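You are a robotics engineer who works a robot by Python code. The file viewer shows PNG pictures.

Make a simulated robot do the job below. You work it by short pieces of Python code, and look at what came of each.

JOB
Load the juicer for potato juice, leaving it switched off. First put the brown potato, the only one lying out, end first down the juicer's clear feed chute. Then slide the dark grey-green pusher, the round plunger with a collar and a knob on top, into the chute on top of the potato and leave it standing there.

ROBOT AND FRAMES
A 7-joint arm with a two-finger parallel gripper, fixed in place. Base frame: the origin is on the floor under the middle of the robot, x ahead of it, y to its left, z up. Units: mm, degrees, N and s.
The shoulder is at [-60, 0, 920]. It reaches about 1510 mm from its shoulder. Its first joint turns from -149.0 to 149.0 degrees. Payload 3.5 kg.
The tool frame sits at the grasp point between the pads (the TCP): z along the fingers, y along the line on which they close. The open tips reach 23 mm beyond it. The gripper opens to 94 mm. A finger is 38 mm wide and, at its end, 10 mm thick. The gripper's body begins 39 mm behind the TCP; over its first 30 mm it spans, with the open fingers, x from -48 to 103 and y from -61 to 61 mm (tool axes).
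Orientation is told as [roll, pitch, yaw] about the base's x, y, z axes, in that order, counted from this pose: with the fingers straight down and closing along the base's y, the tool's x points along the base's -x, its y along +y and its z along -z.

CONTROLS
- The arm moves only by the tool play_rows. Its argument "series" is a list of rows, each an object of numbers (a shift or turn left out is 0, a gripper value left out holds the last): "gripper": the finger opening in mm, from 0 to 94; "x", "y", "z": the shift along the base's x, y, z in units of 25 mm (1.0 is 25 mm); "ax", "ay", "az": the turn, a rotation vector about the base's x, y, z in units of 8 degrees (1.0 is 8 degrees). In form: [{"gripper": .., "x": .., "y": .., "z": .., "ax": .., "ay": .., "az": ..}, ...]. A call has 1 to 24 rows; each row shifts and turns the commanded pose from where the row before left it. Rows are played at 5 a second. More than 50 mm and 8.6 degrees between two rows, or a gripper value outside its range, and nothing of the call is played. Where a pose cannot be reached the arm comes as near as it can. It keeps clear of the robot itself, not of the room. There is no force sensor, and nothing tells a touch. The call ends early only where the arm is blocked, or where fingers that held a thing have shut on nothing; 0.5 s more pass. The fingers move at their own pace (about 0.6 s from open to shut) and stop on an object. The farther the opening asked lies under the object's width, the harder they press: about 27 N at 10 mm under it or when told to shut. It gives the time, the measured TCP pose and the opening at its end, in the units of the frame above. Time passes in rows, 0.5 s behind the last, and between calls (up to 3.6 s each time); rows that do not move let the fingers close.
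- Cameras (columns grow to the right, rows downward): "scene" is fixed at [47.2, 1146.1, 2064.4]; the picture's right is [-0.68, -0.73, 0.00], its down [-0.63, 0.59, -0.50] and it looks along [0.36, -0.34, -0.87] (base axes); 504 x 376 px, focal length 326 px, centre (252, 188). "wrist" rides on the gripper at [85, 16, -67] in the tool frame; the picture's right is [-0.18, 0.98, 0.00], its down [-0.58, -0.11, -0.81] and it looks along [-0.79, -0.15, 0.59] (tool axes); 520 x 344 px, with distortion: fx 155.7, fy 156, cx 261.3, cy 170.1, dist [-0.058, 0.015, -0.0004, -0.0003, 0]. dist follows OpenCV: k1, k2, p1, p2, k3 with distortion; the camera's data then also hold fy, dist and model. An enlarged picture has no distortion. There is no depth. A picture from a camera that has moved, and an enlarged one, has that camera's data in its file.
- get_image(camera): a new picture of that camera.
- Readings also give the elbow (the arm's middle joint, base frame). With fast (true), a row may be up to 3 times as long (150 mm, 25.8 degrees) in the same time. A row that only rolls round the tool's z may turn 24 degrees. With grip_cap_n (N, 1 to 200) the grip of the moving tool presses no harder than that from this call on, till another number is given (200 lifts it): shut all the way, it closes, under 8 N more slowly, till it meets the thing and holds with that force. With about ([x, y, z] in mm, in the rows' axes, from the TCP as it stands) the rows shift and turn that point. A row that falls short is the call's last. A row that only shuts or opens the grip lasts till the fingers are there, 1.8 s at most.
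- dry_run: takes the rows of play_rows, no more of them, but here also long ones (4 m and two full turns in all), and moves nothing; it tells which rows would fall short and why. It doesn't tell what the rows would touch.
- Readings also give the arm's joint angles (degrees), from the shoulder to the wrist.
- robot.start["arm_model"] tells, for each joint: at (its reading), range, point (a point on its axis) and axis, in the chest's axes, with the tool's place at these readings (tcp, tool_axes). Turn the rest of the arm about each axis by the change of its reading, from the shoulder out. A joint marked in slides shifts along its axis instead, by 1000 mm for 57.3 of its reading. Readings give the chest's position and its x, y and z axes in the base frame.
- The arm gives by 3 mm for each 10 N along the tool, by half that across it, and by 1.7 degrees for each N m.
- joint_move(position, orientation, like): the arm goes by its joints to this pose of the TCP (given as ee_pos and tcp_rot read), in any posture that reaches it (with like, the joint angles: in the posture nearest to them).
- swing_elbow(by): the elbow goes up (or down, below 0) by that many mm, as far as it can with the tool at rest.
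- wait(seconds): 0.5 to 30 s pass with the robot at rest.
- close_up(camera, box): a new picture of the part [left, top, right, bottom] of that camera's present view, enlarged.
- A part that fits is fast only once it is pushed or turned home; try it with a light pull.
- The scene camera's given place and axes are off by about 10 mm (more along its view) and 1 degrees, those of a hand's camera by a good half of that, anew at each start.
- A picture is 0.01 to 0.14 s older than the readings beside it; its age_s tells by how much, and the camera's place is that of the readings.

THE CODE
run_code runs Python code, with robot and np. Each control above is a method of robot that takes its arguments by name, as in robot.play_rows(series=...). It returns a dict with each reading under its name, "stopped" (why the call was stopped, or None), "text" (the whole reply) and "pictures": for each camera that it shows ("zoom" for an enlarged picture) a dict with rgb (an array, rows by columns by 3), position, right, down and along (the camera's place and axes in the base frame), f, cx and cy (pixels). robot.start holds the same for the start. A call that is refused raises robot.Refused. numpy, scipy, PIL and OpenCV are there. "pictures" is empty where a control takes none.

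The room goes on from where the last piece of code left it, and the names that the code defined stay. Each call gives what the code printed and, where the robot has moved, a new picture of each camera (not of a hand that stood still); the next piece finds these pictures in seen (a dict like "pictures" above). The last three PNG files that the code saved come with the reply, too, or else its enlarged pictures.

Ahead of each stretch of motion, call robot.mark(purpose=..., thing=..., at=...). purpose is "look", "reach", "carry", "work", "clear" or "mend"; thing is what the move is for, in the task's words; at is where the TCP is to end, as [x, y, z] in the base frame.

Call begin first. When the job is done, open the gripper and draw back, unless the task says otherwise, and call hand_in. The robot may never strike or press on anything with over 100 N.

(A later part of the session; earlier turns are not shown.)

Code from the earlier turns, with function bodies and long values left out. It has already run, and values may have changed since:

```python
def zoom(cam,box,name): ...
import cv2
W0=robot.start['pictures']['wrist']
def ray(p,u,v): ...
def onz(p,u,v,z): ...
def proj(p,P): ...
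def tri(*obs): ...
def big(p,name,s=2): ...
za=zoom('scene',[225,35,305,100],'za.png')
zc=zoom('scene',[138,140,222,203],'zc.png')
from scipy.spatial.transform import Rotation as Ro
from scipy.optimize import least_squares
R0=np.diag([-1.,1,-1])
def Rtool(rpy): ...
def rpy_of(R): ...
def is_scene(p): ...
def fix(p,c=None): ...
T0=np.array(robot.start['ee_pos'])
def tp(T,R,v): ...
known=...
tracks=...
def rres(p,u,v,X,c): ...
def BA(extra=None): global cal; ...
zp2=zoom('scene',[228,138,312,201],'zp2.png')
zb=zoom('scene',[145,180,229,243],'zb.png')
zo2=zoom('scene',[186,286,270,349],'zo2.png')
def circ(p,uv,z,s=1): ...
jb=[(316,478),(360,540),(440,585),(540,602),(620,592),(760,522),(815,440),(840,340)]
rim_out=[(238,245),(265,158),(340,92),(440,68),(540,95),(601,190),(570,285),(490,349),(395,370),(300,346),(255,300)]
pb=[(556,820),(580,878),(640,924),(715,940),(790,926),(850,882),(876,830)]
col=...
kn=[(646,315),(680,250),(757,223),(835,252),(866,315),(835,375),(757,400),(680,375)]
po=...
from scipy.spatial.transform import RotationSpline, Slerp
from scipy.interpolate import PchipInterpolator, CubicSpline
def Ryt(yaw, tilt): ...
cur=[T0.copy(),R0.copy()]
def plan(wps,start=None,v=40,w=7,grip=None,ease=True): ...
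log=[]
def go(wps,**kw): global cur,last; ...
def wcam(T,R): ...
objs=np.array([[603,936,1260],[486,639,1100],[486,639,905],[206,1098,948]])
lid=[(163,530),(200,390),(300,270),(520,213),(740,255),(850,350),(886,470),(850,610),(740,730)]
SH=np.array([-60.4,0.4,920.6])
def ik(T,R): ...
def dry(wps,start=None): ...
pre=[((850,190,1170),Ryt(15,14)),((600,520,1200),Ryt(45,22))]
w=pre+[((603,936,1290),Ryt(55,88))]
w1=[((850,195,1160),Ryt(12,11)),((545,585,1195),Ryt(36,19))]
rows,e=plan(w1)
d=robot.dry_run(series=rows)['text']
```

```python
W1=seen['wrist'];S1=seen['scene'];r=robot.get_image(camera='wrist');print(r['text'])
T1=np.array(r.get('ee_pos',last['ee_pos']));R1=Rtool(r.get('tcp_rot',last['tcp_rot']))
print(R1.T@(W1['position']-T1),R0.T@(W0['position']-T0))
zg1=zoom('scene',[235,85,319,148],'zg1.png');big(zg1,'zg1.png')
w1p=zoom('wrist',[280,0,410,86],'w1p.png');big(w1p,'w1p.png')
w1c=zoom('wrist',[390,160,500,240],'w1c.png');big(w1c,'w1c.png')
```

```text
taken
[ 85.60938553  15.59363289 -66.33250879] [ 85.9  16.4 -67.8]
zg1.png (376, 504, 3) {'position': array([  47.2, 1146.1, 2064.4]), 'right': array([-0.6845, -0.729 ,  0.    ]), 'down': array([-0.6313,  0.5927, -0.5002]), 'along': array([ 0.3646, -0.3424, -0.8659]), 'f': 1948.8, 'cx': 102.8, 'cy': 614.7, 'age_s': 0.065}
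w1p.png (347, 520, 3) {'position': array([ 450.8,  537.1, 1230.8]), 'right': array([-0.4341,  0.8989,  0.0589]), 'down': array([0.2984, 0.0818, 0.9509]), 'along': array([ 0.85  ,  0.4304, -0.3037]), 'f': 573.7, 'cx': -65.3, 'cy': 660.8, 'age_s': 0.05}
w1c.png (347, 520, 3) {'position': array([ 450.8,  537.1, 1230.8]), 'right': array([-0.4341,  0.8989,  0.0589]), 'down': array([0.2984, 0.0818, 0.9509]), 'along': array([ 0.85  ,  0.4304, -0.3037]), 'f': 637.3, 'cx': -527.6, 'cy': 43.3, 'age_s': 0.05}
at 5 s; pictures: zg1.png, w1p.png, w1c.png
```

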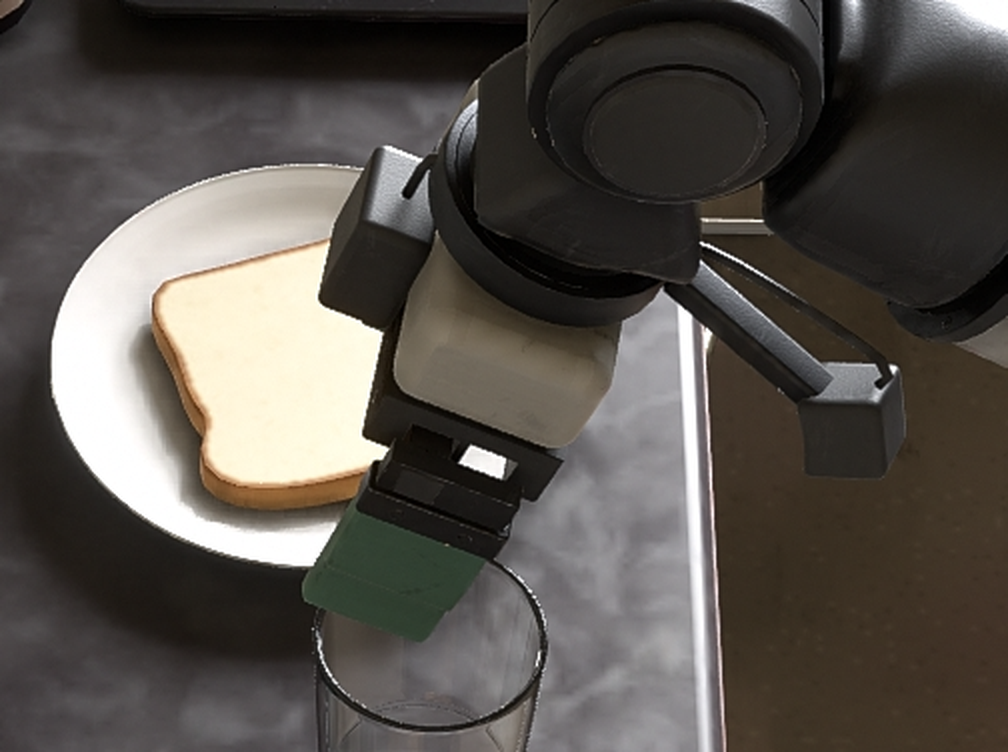

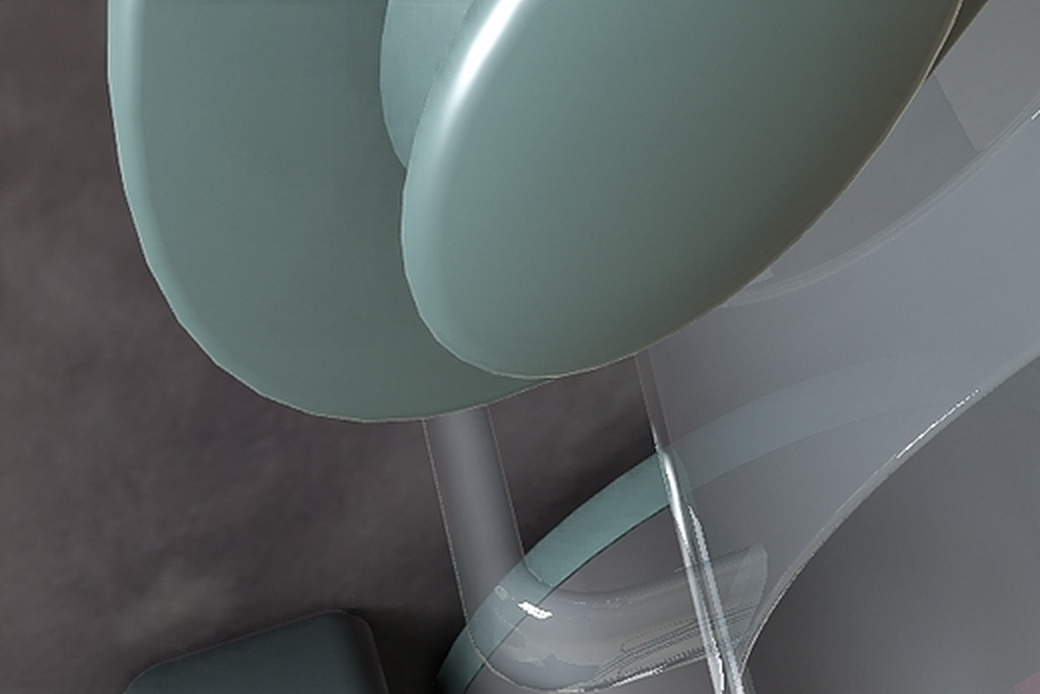

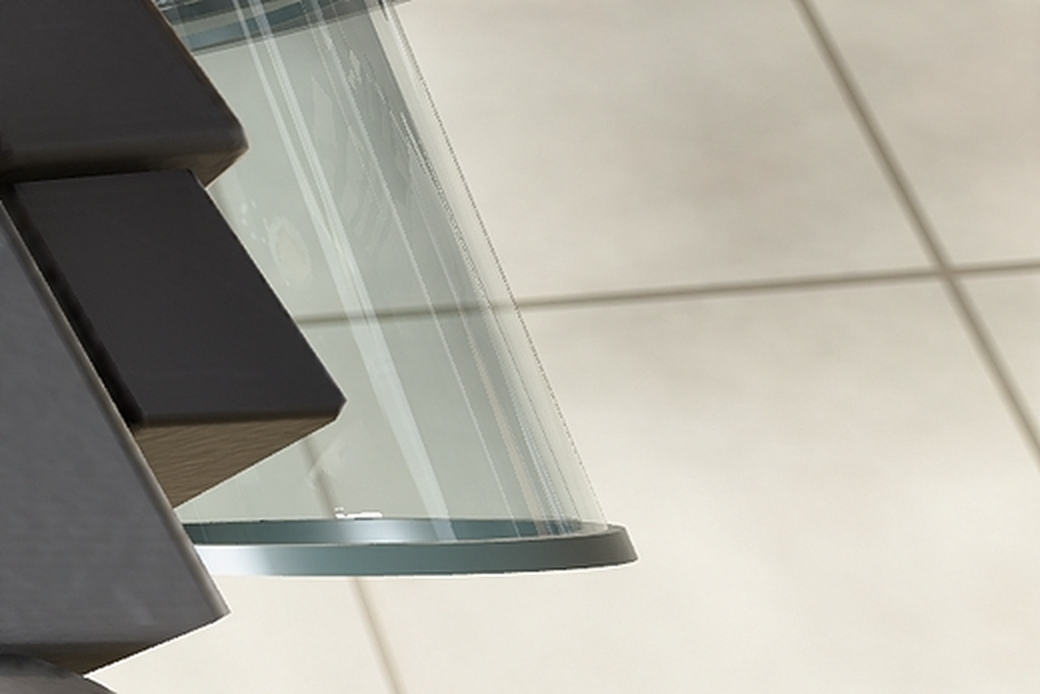

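```python
w1j=zoom('wrist',[380,60,520,160],'w1j.png');big(w1j,'w1j.png')
w1t=zoom('wrist',[60,80,180,165],'w1t.png');big(w1t,'w1t.png')
w1k=zoom('wrist',[200,90,350,195],'w1k.png');big(w1k,'w1k.png')
```

```text
w1j.png (347, 520, 3) {'position': array([ 450.8,  537.1, 1230.8]), 'right': array([-0.4341,  0.8989,  0.0589]), 'down': array([0.2984, 0.0818, 0.9509]), 'along': array([ 0.85  ,  0.4304, -0.3037]), 'f': 510.2, 'cx': -382.5, 'cy': 380.4, 'age_s': 0.05}
w1t.png (347, 520, 3) {'position': array([ 450.8,  537.1, 1230.8]), 'right': array([-0.4341,  0.8989,  0.0589]), 'down': array([0.2984, 0.0818, 0.9509]), 'along': array([ 0.85  ,  0.4304, -0.3037]), 'f': 601.9, 'cx': 831.0, 'cy': 366.5, 'age_s': 0.05}
w1k.png (347, 520, 3) {'position': array([ 450.8,  537.1, 1230.8]), 'right': array([-0.4341,  0.8989,  0.0589]), 'down': array([0.2984, 0.0818, 0.9509]), 'along': array([ 0.85  ,  0.4304, -0.3037]), 'f': 501.2, 'cx': 213.4, 'cy': 265.0, 'age_s': 0.05}
at 5 s; pictures: w1j.png, w1t.png, w1k.png
```

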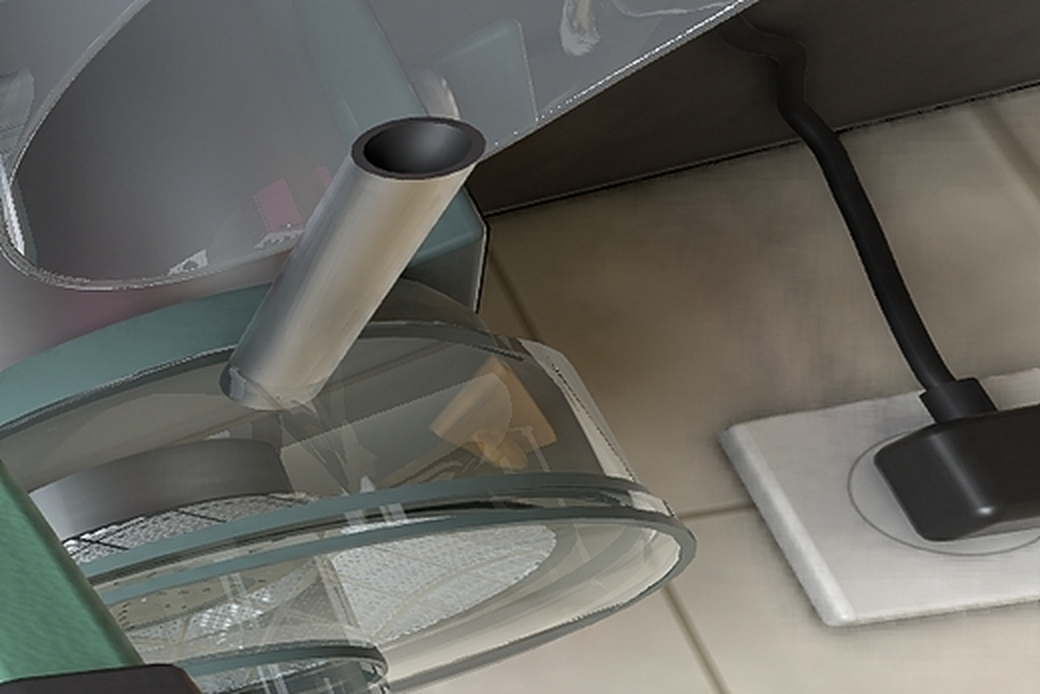

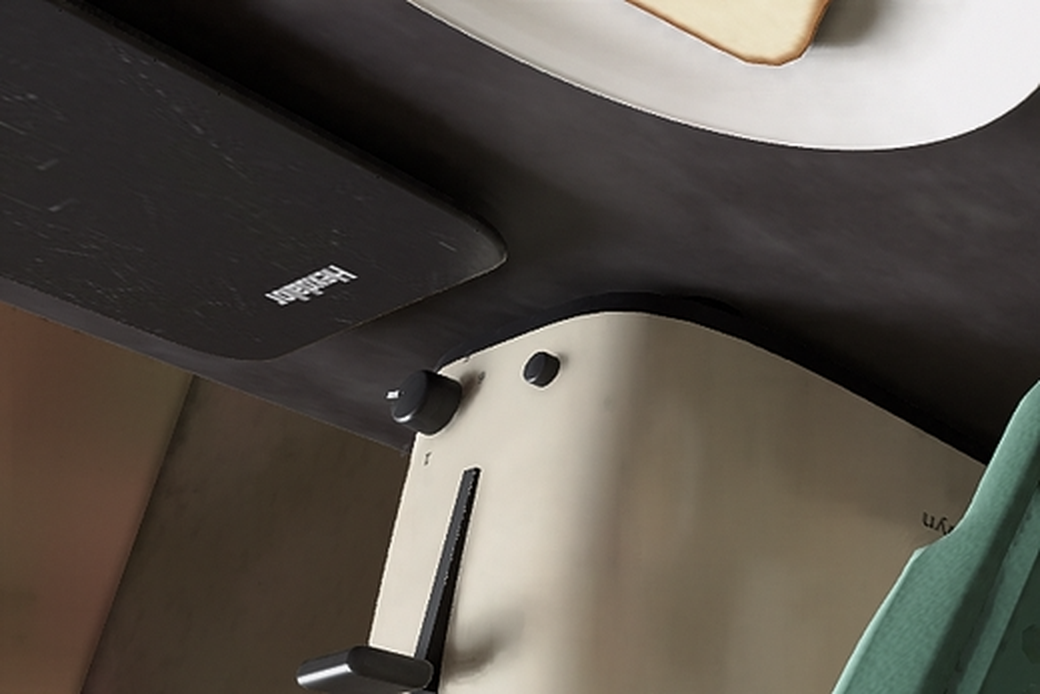

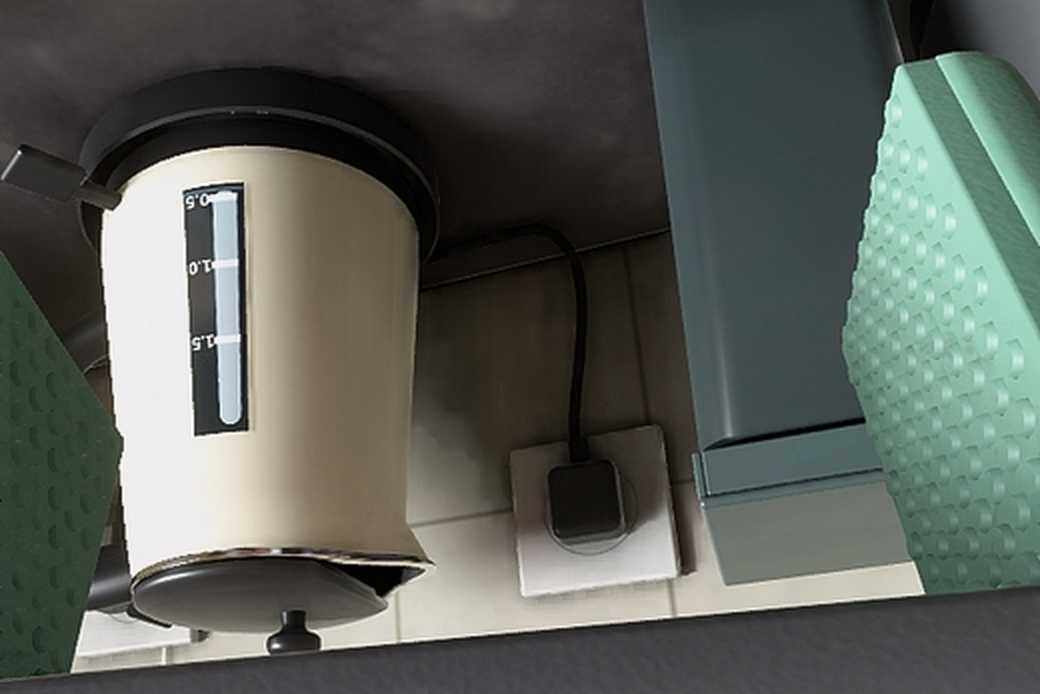

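```python
zk=zoom('scene',[148,100,232,163],'zk.png');big(zk,'zk.png')
zs=zoom('scene',[100,245,184,308],'zs.png');big(zs,'zs.png')
w1f=zoom('wrist',[120,60,440,260],'w1f.png');big(w1f,'w1f.png')
```

```text
zk.png (376, 504, 3) {'position': array([  47.2, 1146.1, 2064.4]), 'right': array([-0.6845, -0.729 ,  0.    ]), 'down': array([-0.6313,  0.5927, -0.5002]), 'along': array([ 0.3646, -0.3424, -0.8659]), 'f': 1948.8, 'cx': 622.0, 'cy': 525.2, 'age_s': 0.065}
zs.png (376, 504, 3) {'position': array([  47.2, 1146.1, 2064.4]), 'right': array([-0.6845, -0.729 ,  0.    ]), 'down': array([-0.6313,  0.5927, -0.5002]), 'along': array([ 0.3646, -0.3424, -0.8659]), 'f': 1948.8, 'cx': 908.5, 'cy': -340.2, 'age_s': 0.065}
w1f.png (347, 520, 3) {'position': array([ 450.8,  537.1, 1230.8]), 'right': array([-0.4341,  0.8989,  0.0589]), 'down': array([0.2984, 0.0818, 0.9509]), 'along': array([ 0.85  ,  0.4304, -0.3037]), 'f': 239.2, 'cx': 228.6, 'cy': 189.3, 'age_s': 0.05}
at 5 s; pictures: zk.png, zs.png, w1f.png
```

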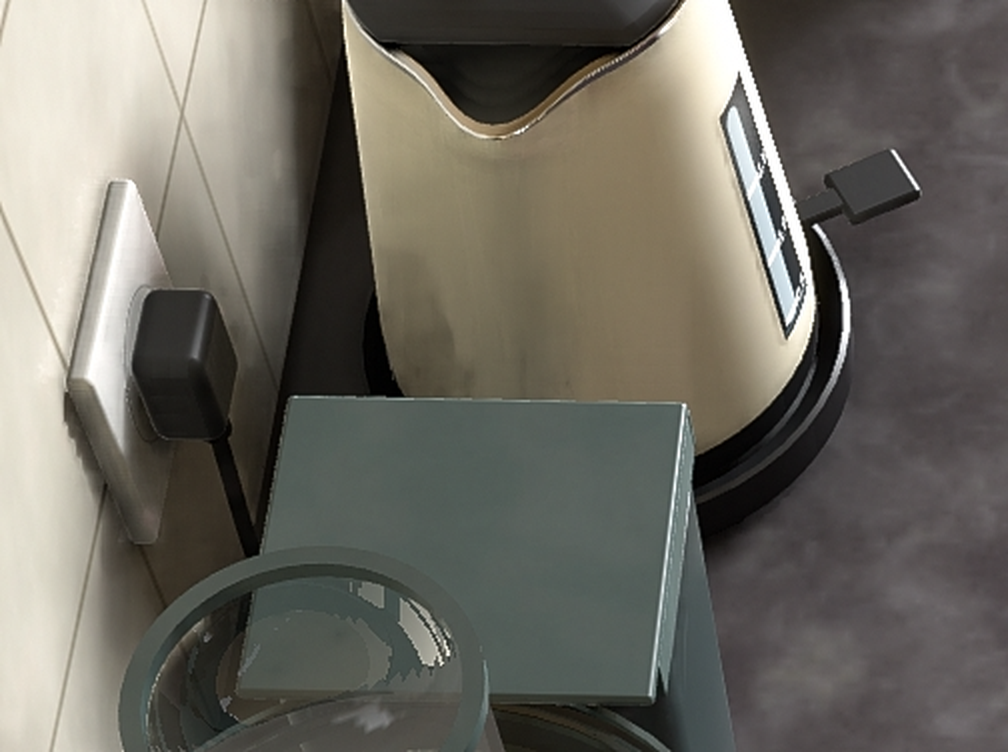

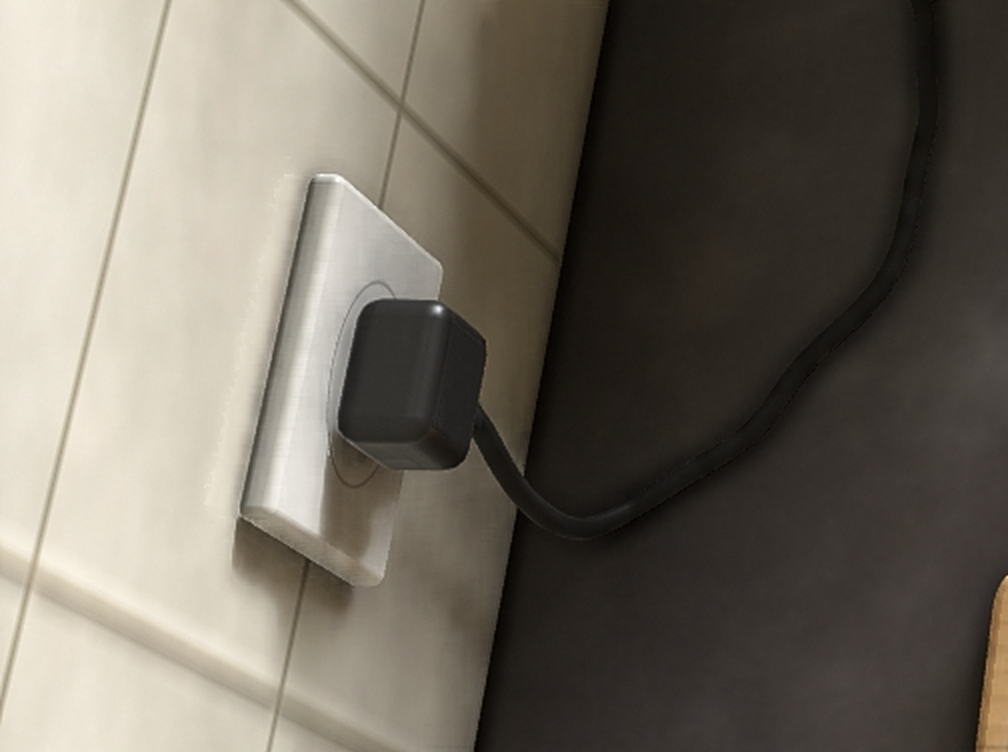

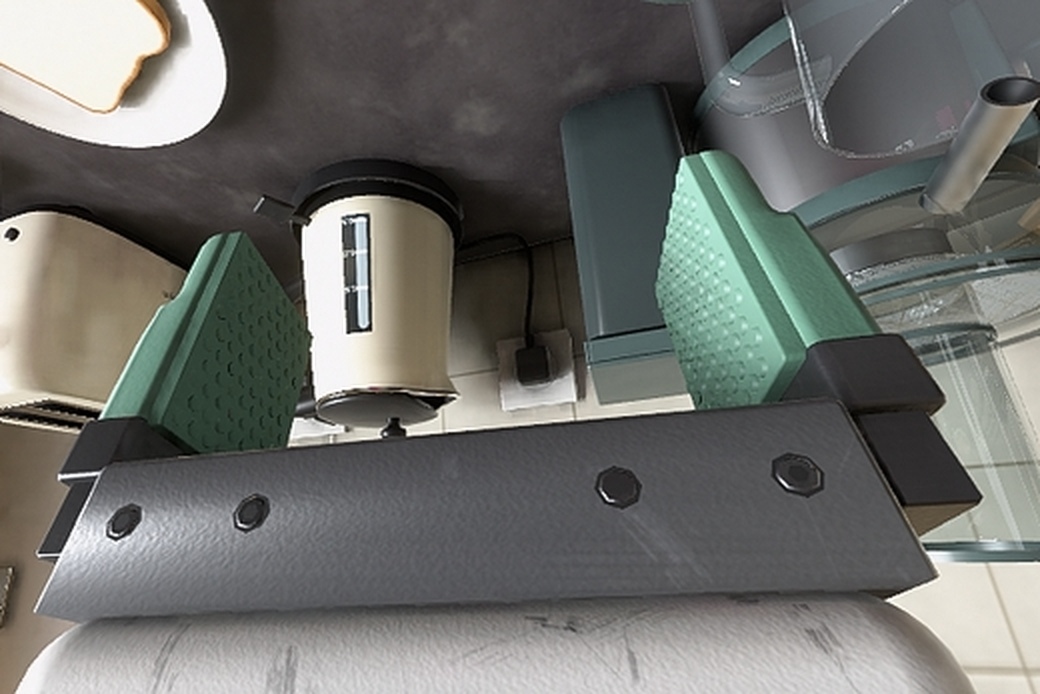

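```python
def o(p,u,v,s=1.0,k=2): return (p,(u+.5)/k-.5,(v+.5)/k-.5,s)
tracks['logor'].append(o(w1t,275,300,2));tracks['logoH'].append(o(w1t,345,271,2))
tracks['g_tr']=[o(w1k,249,431),o(zk,720,120)];tracks['g_tl']=[o(w1k,194,436),o(zk,740,72)];tracks['g_br']=[o(w1k,244,182),o(zk,786,340)]
tracks['bin1']=[o(w1k,705,506,1.5),o(zk,686,404,1.5)];tracks['bin2']=[o(w1k,725,585,1.5),o(zk,290,397,1.5)]
tracks['tile1']=[o(w1j,632,521,1.5),o(zs,401,105)]
tracks['mark']=[o(w1t,392,395,1.5),o(za,228,375,1.5),o(W0,898,163,1.5)]
known+=[(zg1,304/2,600/2,tp(T1,R1,[-18,56.5,22.5]),1.5),(zg1,427/2,640/2,tp(T1,R1,[18,56.5,22.5]),1.5)]
pts=BA()
for z in (1250,1255,1260,1265):print('rim',circ(zc,rim_out,z,2).round(1),proj(fix(w1c),circ(zc,rim_out,z,2)[:3]+44.6*np.array([-.94,.34,0]))*2)
colw=[(108,0),(108,80),(122,180),(147,262),(180,322),(220,365),(265,396),(315,415),(370,422),(430,418),(490,404)]
knw=[(473,0),(440,75),(408,168),(402,240),(415,310),(445,352),(490,373),(545,378),(640,352),(730,300),(820,218),(900,122),(962,0)]
for z in (1060,1065,1070,1075):print('col',circ(zp2,col,z,3).round(1),circ(w1p,colw,z,2).round(1))
for z in (1090,1095,1100,1105):print('kn',circ(zp2,kn,z,3).round(1),circ(w1p,knw,z,2).round(1))
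for z in (900,905,910):print(circ(zp2,pb,z+2,3).round(1),circ(zb,jb,z+4,2).round(1))
for T,y,t in [((340,880,1150),68,11),((320,900,1140),70,10),((300,930,1120),72,8),((280,960,1110),72,7)]:
    print(T,ik(T,Ryt(y,t)),proj(wcam(T,Ryt(y,t)),objs[[0,3]]).round().tolist())
```

```text
cal [ 1.01  0.38  7.6  -0.95  0.24  0.39 -0.92  6.59  7.77 -0.15 -0.32  0.01] 
sd [4.34 3.47 8.97 0.21 0.24 0.21 0.86 0.87 1.36 0.29 0.17 0.16] rms 0.42
corner [936.1  25.4 905.7] [3.3 3.7 6.3] [np.float64(1.1), np.float64(1.1)]
logor [997.7 261.6 927.3] [2.2 1.9 2.1] [np.float64(0.4), np.float64(0.2), np.float64(0.5)]
logoH [968.  290.9 927.6] [2.1 1.9 2. ] [np.float64(0.3), np.float64(0.3), np.float64(0.4)]
sc1 [ 950.1  104.6 1118.1] [1.5 1.2 1.3] [np.float64(0.1), np.float64(0.1)]
sc2 [ 949.5   86.4 1118.6] [1.8 1.2 1.4] [np.float64(0.2), np.float64(0.2)]
sc3 [ 951.3   41.4 1117.7] [3.3 3.  2.3] [np.float64(0.2), np.float64(0.2)]
g_tr [ 825.   644.6 1069.7] [2.5 1.3 2.2] [np.float64(0.2), np.float64(0.2)]
g_tl [ 837.5  625.5 1069.1] [2.6 1.3 2.2] [np.float64(0.4), np.float64(0.4)]
g_br [814.3 639.5 960. ] [2.7 1.5 2.9] [np.float64(0.3), np.float64(0.3)]
bin1 [ 694.3  757.1 1135.2] [2.2 1.9 2.1] [np.float64(0.2), np.float64(0.2)]
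bin2 [ 779.   840.5 1134.4] [2.7 2.4 2.5] [np.float64(0.2), np.float64(0.2)]
tile1 [ 538.  1193.3 1056.6] [2.4 4.9 3.2] [np.float64(0.2), np.float64(0.1)]
mark [1021.7  288.   945.5] [1.9 1.7 1.8] [np.float64(0.2), np.float64(0.6), np.float64(0.5)]
[array([-1.7,  0.7]), array([ 2.6, -0.1]), array([-1.2,  0.4]), array([-0.3, -0.2]), array([ 0.5, -0.3]), array([ 0.3, -0.1]), array([-0.5,  0.3]), array([-0.6,  0. ]), array([-0.8,  0.5]), array([ 1. , -0.3])]
rim [ 610.2  933.  1250.    45.2    0.3] [[513.77642107 474.49946337]]
rim [ 606.8  934.3 1255.    44.9    0.3] [[552.22541428 499.36081378]]
rim [ 603.3  935.6 1260.    44.6    0.3] [[591.86187732 524.98998933]]
rim [ 599.8  936.9 1265.    44.4    0.3] [[632.74168425 551.42311852]]
col [ 491.3  631.3 1060.    46.1    0.4] [ 484.9  650.1 1060.    52.4    0.1]
col [ 489.   633.9 1065.    45.8    0.4] [ 484.2  646.9 1065.    50.9    0.1]
col [ 486.8  636.5 1070.    45.6    0.4] [ 483.5  643.8 1070.    49.4    0.1]
col [ 484.6  639.  1075.    45.4    0.4] [ 482.8  640.6 1075.    47.9    0.1]
kn [ 490.2  632.3 1090.    21.7    0.3] [ 487.2  650.7 1090.    24.8    0.3]
kn [ 487.9  634.9 1095.    21.6    0.3] [ 486.3  646.9 1095.    23.9    0.3]
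kn [ 485.6  637.6 1100.    21.5    0.3] [ 485.3  643.1 1100.    23.1    0.3]
kn [ 483.4  640.2 1105.    21.4    0.3] [ 484.4  639.3 1105.    22.2    0.3]
[487.6 635.3 902.   37.2   0.2] [605.4 933.7 904.   89.6   0.7]
[485.7 637.5 907.   37.    0.2] [603.  934.6 909.   89.2   0.7]
[483.8 639.7 912.   36.9   0.2] [600.6 935.6 914.   88.8   0.7]
(340, 880, 1150) {'az': np.float64(65.4), 'el': np.float64(23.1), 'L': 1015, 'bend': np.float64(102.1)} [[139.0, 286.0], [376.0, 92.0]]
(320, 900, 1140) {'az': np.float64(67.0), 'el': np.float64(22.3), 'L': 1024, 'bend': np.float64(102.3)} [[103.0, 301.0], [362.0, 99.0]]
(300, 930, 1120) {'az': np.float64(68.7), 'el': np.float64(20.8), 'L': 1041, 'bend': np.float64(102.8)} [[23.0, 346.0], [350.0, 106.0]]
(280, 960, 1110) {'az': np.float64(70.4), 'el': np.float64(19.9), 'L': 1060, 'bend': np.float64(102.9)} [[-105.0, 412.0], [338.0, 104.0]]
at 5 s; pictures: none, as the robot has not moved
```

```python
w2=[((440,725,1190),Ryt(60,17)),((325,885,1160),Ryt(82,11))]
print([ik(*w) for w in w2],proj(wcam(*w2[-1]),objs[[0,3]]).round().tolist())
rows,e=plan(w2);d=robot.dry_run(series=rows)['text'];print(d)
if 'every row' in d:
    robot.mark(purpose='reach',thing='brown potato',at=[206,1108,955])
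    go(w2)
```

```text
[{'az': np.float64(55.1), 'el': np.float64(27.6), 'L': 937, 'bend': np.float64(100.6)}, {'az': np.float64(65.9), 'el': np.float64(23.6), 'L': 1019, 'bend': np.float64(103.0)}] [[64.0, 289.0], [339.0, 109.0]]
every row is in reach
10 rows; aim [ 325.  885. 1160.] [  0. -11.  82.]
clock: 7.2
ee_pos: [324.2, 885.3, 1161.7]
tcp_rot: [-0.3, -10.8, 82.2]
gripper_width: 93.8
joint angles: [-66.0, 113.9, 12.2, 15.3, 3.0, -103.4, -15.2]
elbow: [281.3, 766.4, 1292.9]
joints allow a turn about the tool's z of: [180.0, -150.0]
chest position: [-61.7, 1.1, 918.7]
chest axes: [[1.0, -0.0001, 0.0005], [0.0001, 1.0, -0.0017], [-0.0005, 0.0017, 1.0]]
at 7 s; pictures: scene, wrist
```

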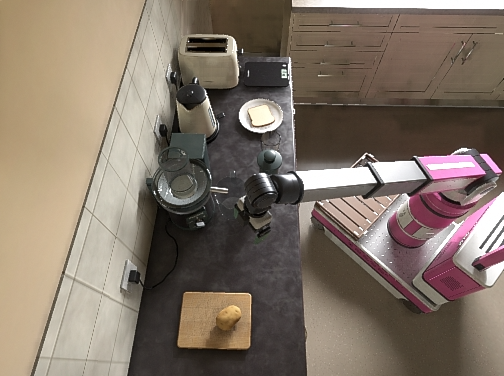

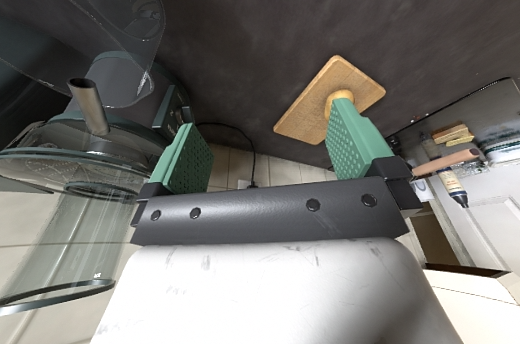

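```python
W2=seen['wrist']
def toolpose(W):
    C=np.stack([W['right'],W['down'],W['along']],1);C0=np.stack([W0['right'],W0['down'],W0['along']],1)
    R=Ro.from_matrix(C@C0.T).as_matrix()@R0
    return W['position']-R@np.array([85.5,16,-67.2]),R
T2,R2=toolpose(W2);print(T2,rpy_of(R2))
w2c=zoom('wrist',[0,250,130,336],'w2c.png');big(w2c,'w2c.png')
w2o=zoom('wrist',[262,52,402,146],'w2o.png');big(w2o,'w2o.png')
zg2=zoom('scene',[215,180,299,243],'zg2.png');big(zg2,'zg2.png')
```

```text
[ 323.71469187  885.50498813 1161.70076937] [ -0.06884112 -10.72310685  82.14770491]
w2c.png (347, 520, 3) {'position': array([ 294.6,  792.1, 1211.8]), 'right': array([-0.949 ,  0.3137,  0.0324]), 'down': array([0.1637, 0.4021, 0.9008]), 'along': array([ 0.2696,  0.8602, -0.4329]), 'f': 579.0, 'cx': 1015.4, 'cy': -306.4, 'age_s': 0.049}
w2o.png (347, 520, 3) {'position': array([ 294.6,  792.1, 1211.8]), 'right': array([-0.949 ,  0.3137,  0.0324]), 'down': array([0.1637, 0.4021, 0.9008]), 'along': array([ 0.2696,  0.8602, -0.4329]), 'f': 537.3, 'cx': 2.0, 'cy': 429.5, 'age_s': 0.049}
zg2.png (376, 504, 3) {'position': array([  47.2, 1146.1, 2064.4]), 'right': array([-0.6845, -0.729 ,  0.    ]), 'down': array([-0.6313,  0.5927, -0.5002]), 'along': array([ 0.3646, -0.3424, -0.8659]), 'f': 1948.8, 'cx': 222.2, 'cy': 47.7, 'age_s': 0.064}
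at 7 s; pictures: w2c.png, w2o.png, zg2.png
```

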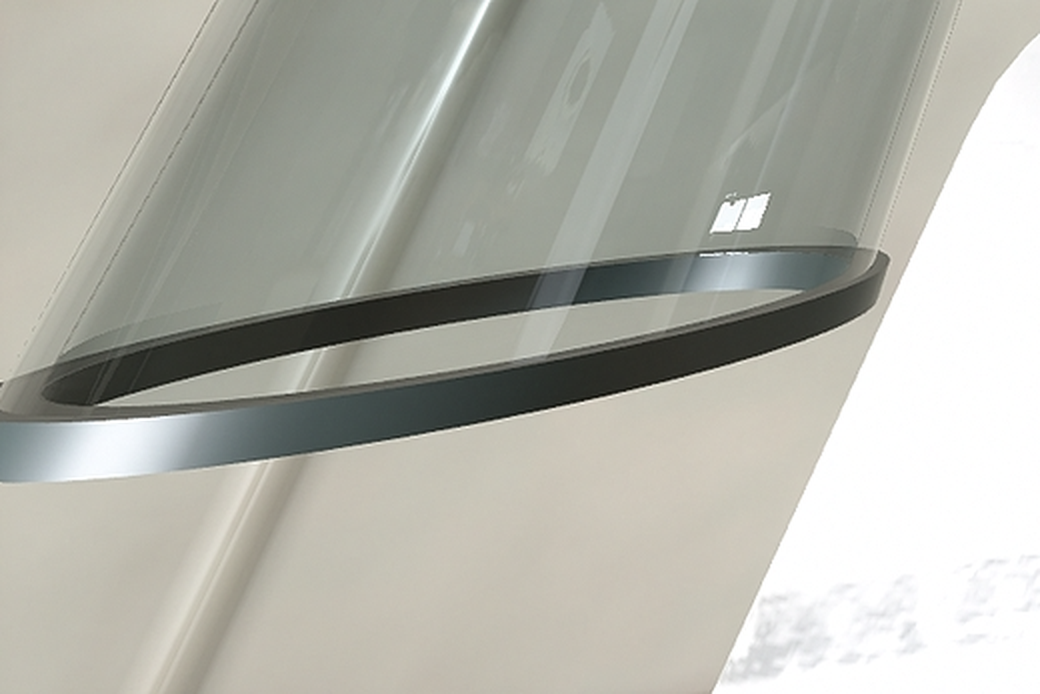

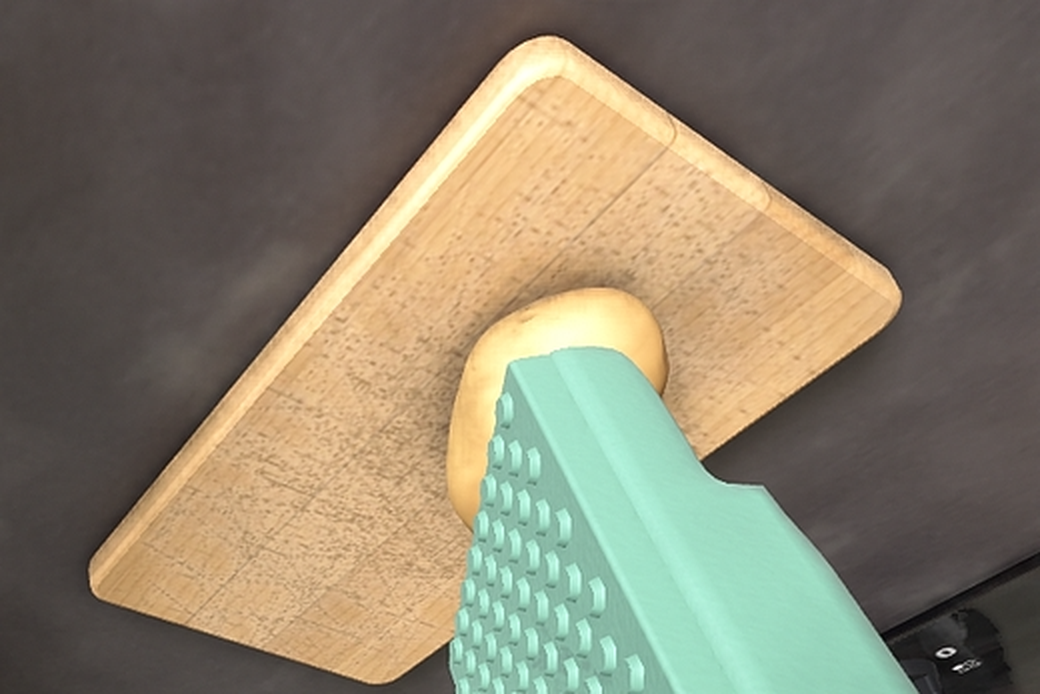

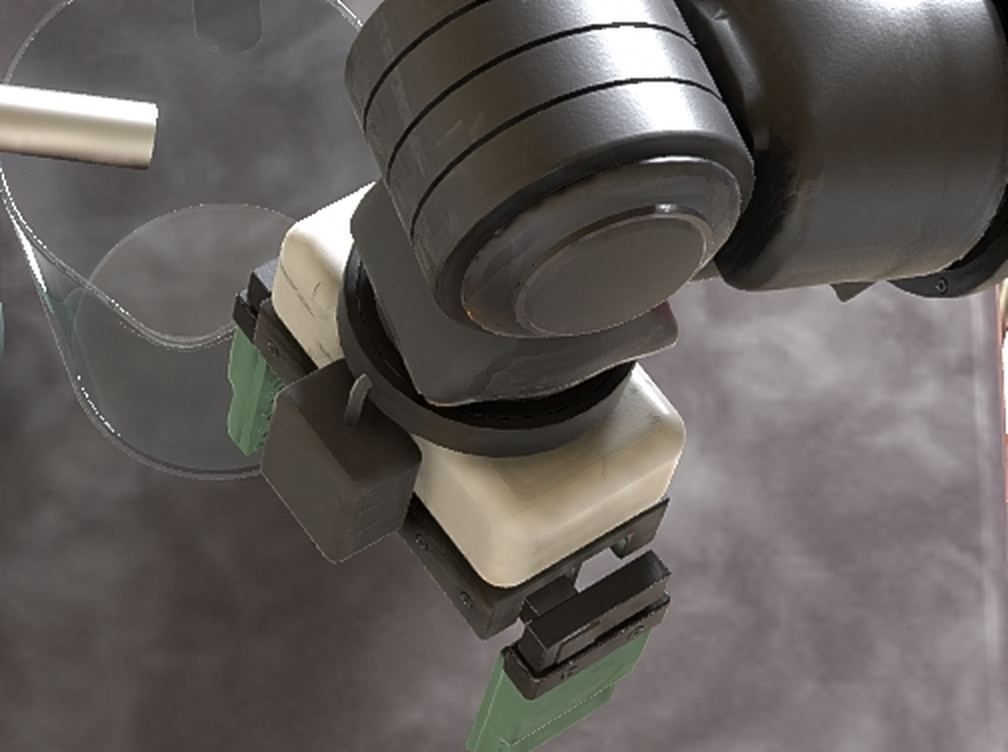

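```python
tracks['seam1']=[o(w2o,668,147),o(zo2,768,276)];tracks['seam2']=[o(w2o,766,212),o(zo2,763,442)]
pts=BA()
zb_=(pts['seam1'][2]+pts['seam2'][2])/2
P=np.array([onz(fix(zo2),u/2,v/2,zb_+27)[:2] for u,v in po]);el=cv2.fitEllipse(P.astype(np.float32));print(el)
w3=[((el[0][0]+25,el[0][1]-45,zb_+150),Ryt(85,2)),((el[0][0],el[0][1]+8,zb_+100),Ryt(86,-2))]
print([ik(*w) for w in w3])
rows,e=plan(w3);d=robot.dry_run(series=rows)['text'];print(d)
if 'every row' in d and 912<zb_<932:
    robot.mark(purpose='reach',thing='brown potato',at=[206,1108,955])
    go(w3)
```

```text
cal [ 1.01  0.36  7.66 -0.95  0.24  0.39 -0.91  6.59  7.79 -0.15 -0.32  0.01] 
sd [4.31 3.17 8.57 0.19 0.23 0.17 0.85 0.85 1.31 0.26 0.17 0.15] rms 0.4
corner [936.1  25.4 905.7] [3.3 3.7 6.3] [np.float64(1.1), np.float64(1.1)]
logor [997.7 261.6 927.3] [2.2 1.9 2.1] [np.float64(0.4), np.float64(0.2), np.float64(0.5)]
logoH [968.  290.9 927.6] [2.1 1.9 2. ] [np.float64(0.3), np.float64(0.3), np.float64(0.4)]
sc1 [ 950.1  104.6 1118.1] [1.4 1.2 1.3] [np.float64(0.1), np.float64(0.1)]
sc2 [ 949.5   86.4 1118.5] [1.7 1.2 1.4] [np.float64(0.2), np.float64(0.2)]
sc3 [ 951.3   41.4 1117.7] [3.2 3.  2.3] [np.float64(0.2), np.float64(0.2)]
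g_tr [ 825.   644.6 1069.7] [2.5 1.3 2. ] [np.float64(0.2), np.float64(0.2)]
g_tl [ 837.4  625.4 1069.1] [2.6 1.3 2.1] [np.float64(0.4), np.float64(0.4)]
g_br [814.3 639.5 960. ] [2.7 1.5 2.8] [np.float64(0.3), np.float64(0.3)]
bin1 [ 694.3  757.1 1135.2] [2.2 1.9 2. ] [np.float64(0.2), np.float64(0.2)]
bin2 [ 779.   840.5 1134.3] [2.7 2.4 2.3] [np.float64(0.2), np.float64(0.2)]
tile1 [ 538.  1193.3 1056.6] [2.3 4.8 2.8] [np.float64(0.2), np.float64(0.1)]
mark [1021.7  288.   945.5] [1.9 1.7 1.7] [np.float64(0.2), np.float64(0.6), np.float64(0.5)]
seam1 [ 179.  1027.4  925.3] [2.7 3.8 4.7] [np.float64(0.2), np.float64(0.2)]
seam2 [ 148.8 1057.5  925.1] [3.  4.1 4.5] [np.float64(0.2), np.float64(0.2)]
[array([-1.7,  0.7]), array([ 2.6, -0.1]), array([-1.2,  0.4]), array([-0.3, -0.2]), array([ 0.5, -0.3]), array([ 0.3, -0.1]), array([-0.5,  0.3]), array([-0.6,  0. ]), array([-0.8,  0.5]), array([ 1. , -0.4])]
((204.07679748535156, 1097.176513671875), (63.6156120300293, 87.42047119140625), 174.13153076171875)
[{'az': np.float64(74.6), 'el': np.float64(16.7), 'L': 1133, 'bend': np.float64(104.8)}, {'az': np.float64(76.6), 'el': np.float64(13.6), 'L': 1175, 'bend': np.float64(105.6)}]
every row is in reach
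8 rows; aim [ 204.1 1105.2 1025.2] [-0.  2. 86.]
clock: 9.7
ee_pos: [203.0, 1104.6, 1024.9]
tcp_rot: [-0.2, 2.0, 86.0]
gripper_width: 93.8
joint angles: [-76.6, 103.8, 16.6, 19.6, -0.4, -105.6, -9.5]
elbow: [183.4, 1011.5, 1176.4]
joints allow a turn about the tool's z of: [180.0, -160.0]
chest position: [-60.5, 2.2, 919.3]
chest axes: [[1.0, 0.0001, 0.0005], [-0.0001, 1.0, -0.002], [-0.0005, 0.002, 1.0]]
at 10 s; pictures: scene, wrist
```

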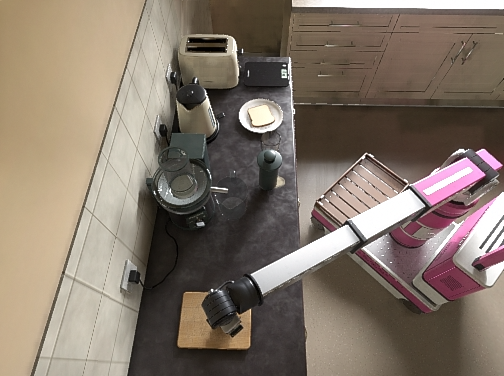

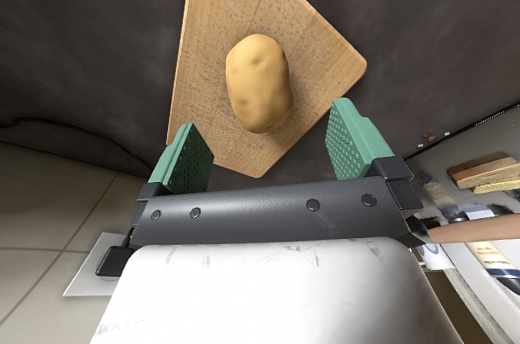

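```python
W3=seen['wrist'];T3,R3=toolpose(W3)
w3o=zoom('wrist',[170,25,350,145],'w3o.png');big(w3o,'w3o.png')
w3b=zoom('wrist',[130,0,400,182],'w3b.png');big(w3b,'w3b.png')
w3t=zoom('wrist',[0,200,150,300],'w3t.png');big(w3t,'w3t.png')
```

```text
w3o.png (347, 520, 3) {'position': array([ 181.3, 1023.3, 1093.6]), 'right': array([-0.9678,  0.2513, -0.0071]), 'down': array([0.1501, 0.6002, 0.7857]), 'along': array([ 0.2018,  0.7594, -0.6186]), 'f': 424.2, 'cx': 263.4, 'cy': 414.9, 'age_s': 0.025}
w3b.png (347, 520, 3) {'position': array([ 181.3, 1023.3, 1093.6]), 'right': array([-0.9678,  0.2513, -0.0071]), 'down': array([0.1501, 0.6002, 0.7857]), 'along': array([ 0.2018,  0.7594, -0.6186]), 'f': 281.4, 'cx': 252.6, 'cy': 324.2, 'age_s': 0.025}
w3t.png (347, 520, 3) {'position': array([ 181.3, 1023.3, 1093.6]), 'right': array([-0.9678,  0.2513, -0.0071]), 'down': array([0.1501, 0.6002, 0.7857]), 'along': array([ 0.2018,  0.7594, -0.6186]), 'f': 507.7, 'cx': 888.2, 'cy': -100.4, 'age_s': 0.025}
at 10 s; pictures: w3o.png, w3b.png, w3t.png
```

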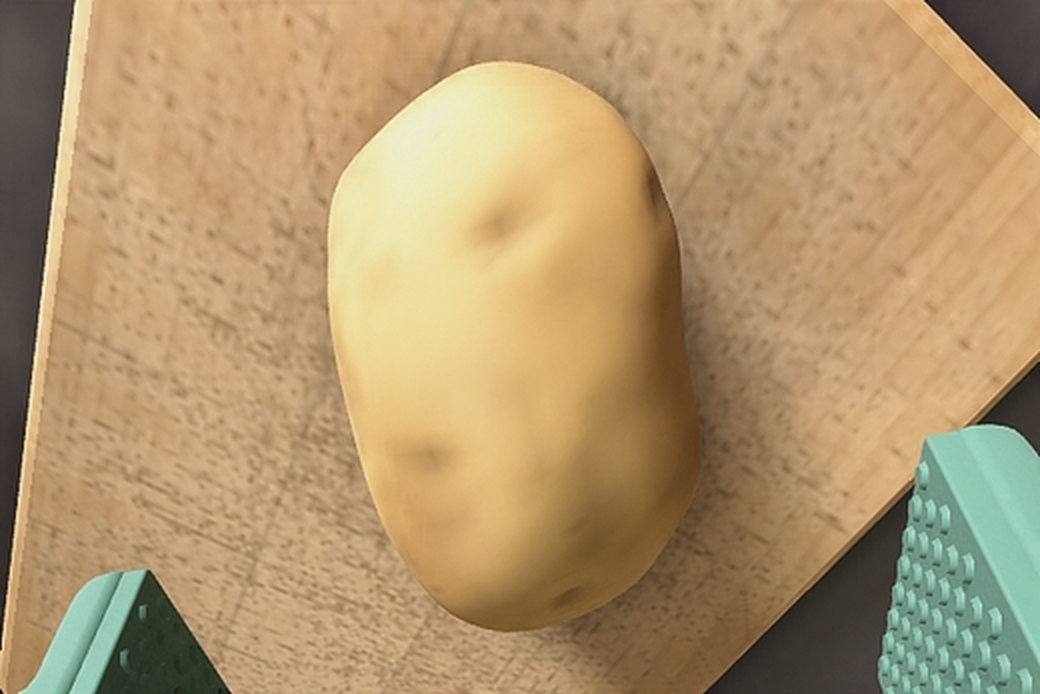

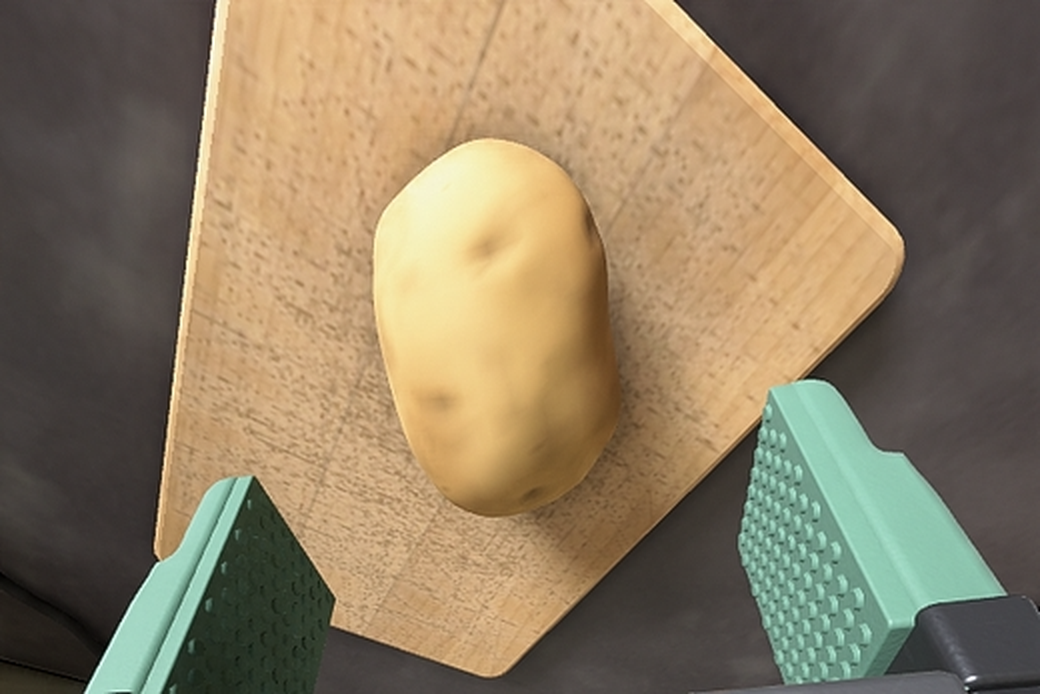

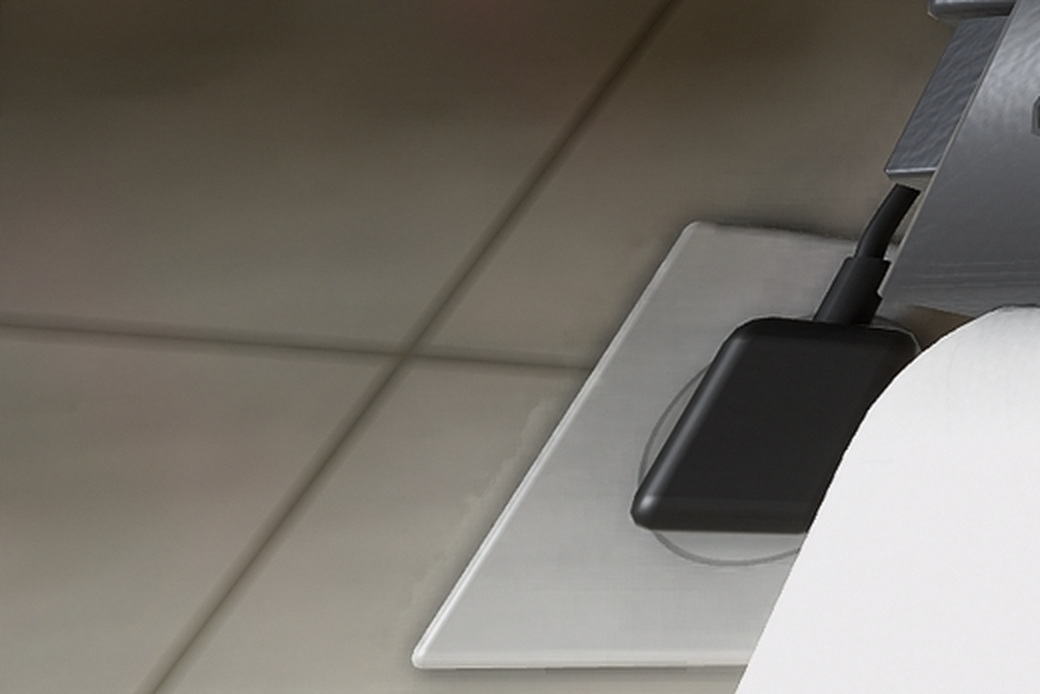

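```python
tracks['tile1'].append(o(w3t,407,356,1.2))
tracks['eye1']=[o(w3o,495,228),o(zo2,603,298)];tracks['eye2']=[o(w3o,430,457),o(zo2,483,316)];tracks['eye3']=[o(w3o,568,598),o(zo2,429,453)];tracks['eye4']=[o(w3o,655,190),o(zo2,648,381)]
pts=BA()
pw=[(500,61),(560,73),(610,106),(650,165),(677,235),(686,330),(700,430),(700,490),(675,535),(635,585),(570,620),(505,632),(450,612),(400,550),(362,465),(335,350),(328,260),(335,190),(380,130),(440,80)]
pw2=[(470,525),(448,480),(452,410),(470,350),(510,312),(560,292),(600,287),(640,300),(663,335),(668,375)]
sil=[(zo2,po),(w3o,pw),(w2o,pw2)]
def fitsq(sil,x0,fixed=None):
    rays=[ray(fix(p),u/2,v/2) for p,uv in sil for u,v in uv];O=np.array([a for a,b in rays]);D=np.array([b for a,b in rays])
    def f(x):
        c=x[:3];M=Ro.from_euler('zy',[0,0]).as_matrix();M=Ro.from_euler('yz',[x[4],x[3]],degrees=True).as_matrix();ax=x[5:8];n=x[8]
        t=((c-O)*D).sum(1)[:,None]+np.linspace(-45,45,361)[None]
        Q=np.abs((O[:,None]+D[:,None]*t[...,None]-c)@M)/ax
        g=(Q[...,0]**n+np.hypot(Q[...,1],Q[...,2])**n)**(1/n)
        return np.r_[(g.min(1)-1)*30,(n-2.6)/.5,x[4]/15]
    s=least_squares(f,x0);return s.x,np.std(s.fun)
px,e=fitsq(sil,[204,1097,952,86,0,42,30,27,2.6]);print(px.round(1),e)
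```

```text
cal [ 1.99 -0.79  2.73 -1.04  0.15  0.49 -0.83  6.32  7.64 -0.26 -0.35  0.07] 
sd [4.12 2.64 2.97 0.11 0.21 0.14 0.74 0.74 1.28 0.19 0.12 0.09] rms 0.39
corner [936.4  25.2 904.7] [3.3 3.7 6.2] [np.float64(1.2), np.float64(1.2)]
logor [998.1 261.8 927.1] [2.1 1.6 2. ] [np.float64(0.3), np.float64(0.3), np.float64(0.5)]
logoH [968.4 291.1 927.5] [2.  1.6 2. ] [np.float64(0.0), np.float64(0.2), np.float64(0.2)]
sc1 [ 949.8  104.6 1118.3] [1.4 1.2 1.3] [np.float64(0.1), np.float64(0.1)]
sc2 [ 949.2   86.4 1118.7] [1.7 1.1 1.4] [np.float64(0.3), np.float64(0.3)]
sc3 [ 951.1   41.4 1117.7] [3.2 2.9 2.3] [np.float64(0.3), np.float64(0.3)]
g_tr [ 826.4  645.  1069.5] [2.1 1.  1.8] [np.float64(0.2), np.float64(0.2)]
g_tl [ 838.9  625.7 1068.9] [2.1 1.  1.8] [np.float64(0.5), np.float64(0.5)]
g_br [815.8 640.1 959.3] [2.3 1.1 2.3] [np.float64(0.2), np.float64(0.2)]
bin1 [ 695.3  757.9 1135.3] [2.  1.5 1.9] [np.float64(0.2), np.float64(0.2)]
bin2 [ 780.4  841.5 1134.7] [2.3 1.5 2.1] [np.float64(0.1), np.float64(0.1)]
tile1 [ 538.9 1196.6 1056.5] [2.  1.7 1.6] [np.float64(0.2), np.float64(0.5), np.float64(0.7)]
mark [1022.2  288.1  945.4] [1.8 1.4 1.7] [np.float64(0.3), np.float64(0.7), np.float64(0.4)]
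seam1 [ 178.2 1030.   923.2] [1.2 1.9 2.4] [np.float64(0.0), np.float64(0.0)]
seam2 [ 147.8 1060.2  923.2] [1.3 2.  2.4] [np.float64(0.4), np.float64(0.4)]
eye1 [ 200.2 1069.5  961.8] [1.3 1.8 5.9] [np.float64(0.0), np.float64(0.0)]
eye2 [ 218.6 1095.8  964.5] [1.3 1.9 4. ] [np.float64(0.1), np.float64(0.1)]
eye3 [ 203.3 1128.5  963.2] [1.2 2.2 3.2] [np.float64(0.2), np.float64(0.2)]
eye4 [ 178.3 1074.2  949.2] [1.1 1.8 5.4] [np.float64(0.3), np.float64(0.3)]
[array([-1.7,  0.7]), array([ 2.6, -0.1]), array([-1. ,  0.5]), array([-0.1, -0. ]), array([ 0.6, -0.3]), array([ 0.3, -0. ]), array([-0.5,  0.1]), array([-0.6, -0. ]), array([-1.1,  0.5]), array([ 0.7, -0.2])]
[ 204.8 1099.7  944.    85.7   -3.9   42.2   30.3   25.9    2.6] 0.7475425025409486
at 10 s; pictures: none, as the robot has not moved
```

```python
ya=85.7;ax_=np.array([np.cos(np.radians(ya)),np.sin(np.radians(ya)),0])
Pc=np.array([204.8,1099.7,945.]);Rg=Ryt(ya,-5);Tg=Pc+ax_*13.5+[0.5,0,8.5]
print(ik(Tg,Rg))
robot.mark(purpose='reach',thing='brown potato',at=Tg.tolist())
go([(Tg,Rg)],v=20)
last=robot.play_rows(series=[{'gripper':0}]);print(last['text'])
W4=last['pictures']['wrist'];big(W4,'w4.png')
```

```text
{'az': np.float64(76.6), 'el': np.float64(10.0), 'L': 1177, 'bend': np.float64(104.9)}
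5 rows; aim [ 206.3 1113.2  953.5] [-0.   5.  85.7]
clock: 11.1
ee_pos: [205.5, 1113.7, 956.0]
tcp_rot: [0.0, 4.9, 85.5]
gripper_width: 93.8
joint angles: [-76.6, 100.3, 16.8, 19.7, -0.8, -105.1, -9.0]
elbow: [182.8, 1032.5, 1112.4]
joints allow a turn about the tool's z of: [180.0, -160.0]
chest position: [-60.5, 2.2, 919.3]
chest axes: [[1.0, 0.0, 0.0006], [0.0, 1.0, -0.002], [-0.0006, 0.002, 1.0]]
clock: 12.3
ee_pos: [205.7, 1114.0, 955.8]
tcp_rot: [-0.1, 5.0, 85.6]
gripper_width: 59.7
joint angles: [-76.6, 100.3, 16.8, 19.7, -0.9, -105.2, -9.0]
elbow: [183.8, 1030.1, 1112.0]
joints allow a turn about the tool's z of: [180.0, -160.0]
chest position: [-60.5, 2.2, 919.3]
chest axes: [[1.0, 0.0, 0.0006], [0.0, 1.0, -0.0021], [-0.0006, 0.0021, 1.0]]
Traceback (most recent call last):
  File "code20", line 8, in <module>
    W4=last['pictures']['wrist'];big(W4,'w4.png')
       ~~~~~~~~~~~~~~~~^^^^^^^^^
KeyError: 'wrist'
at 12 s; pictures: scene, wrist
```

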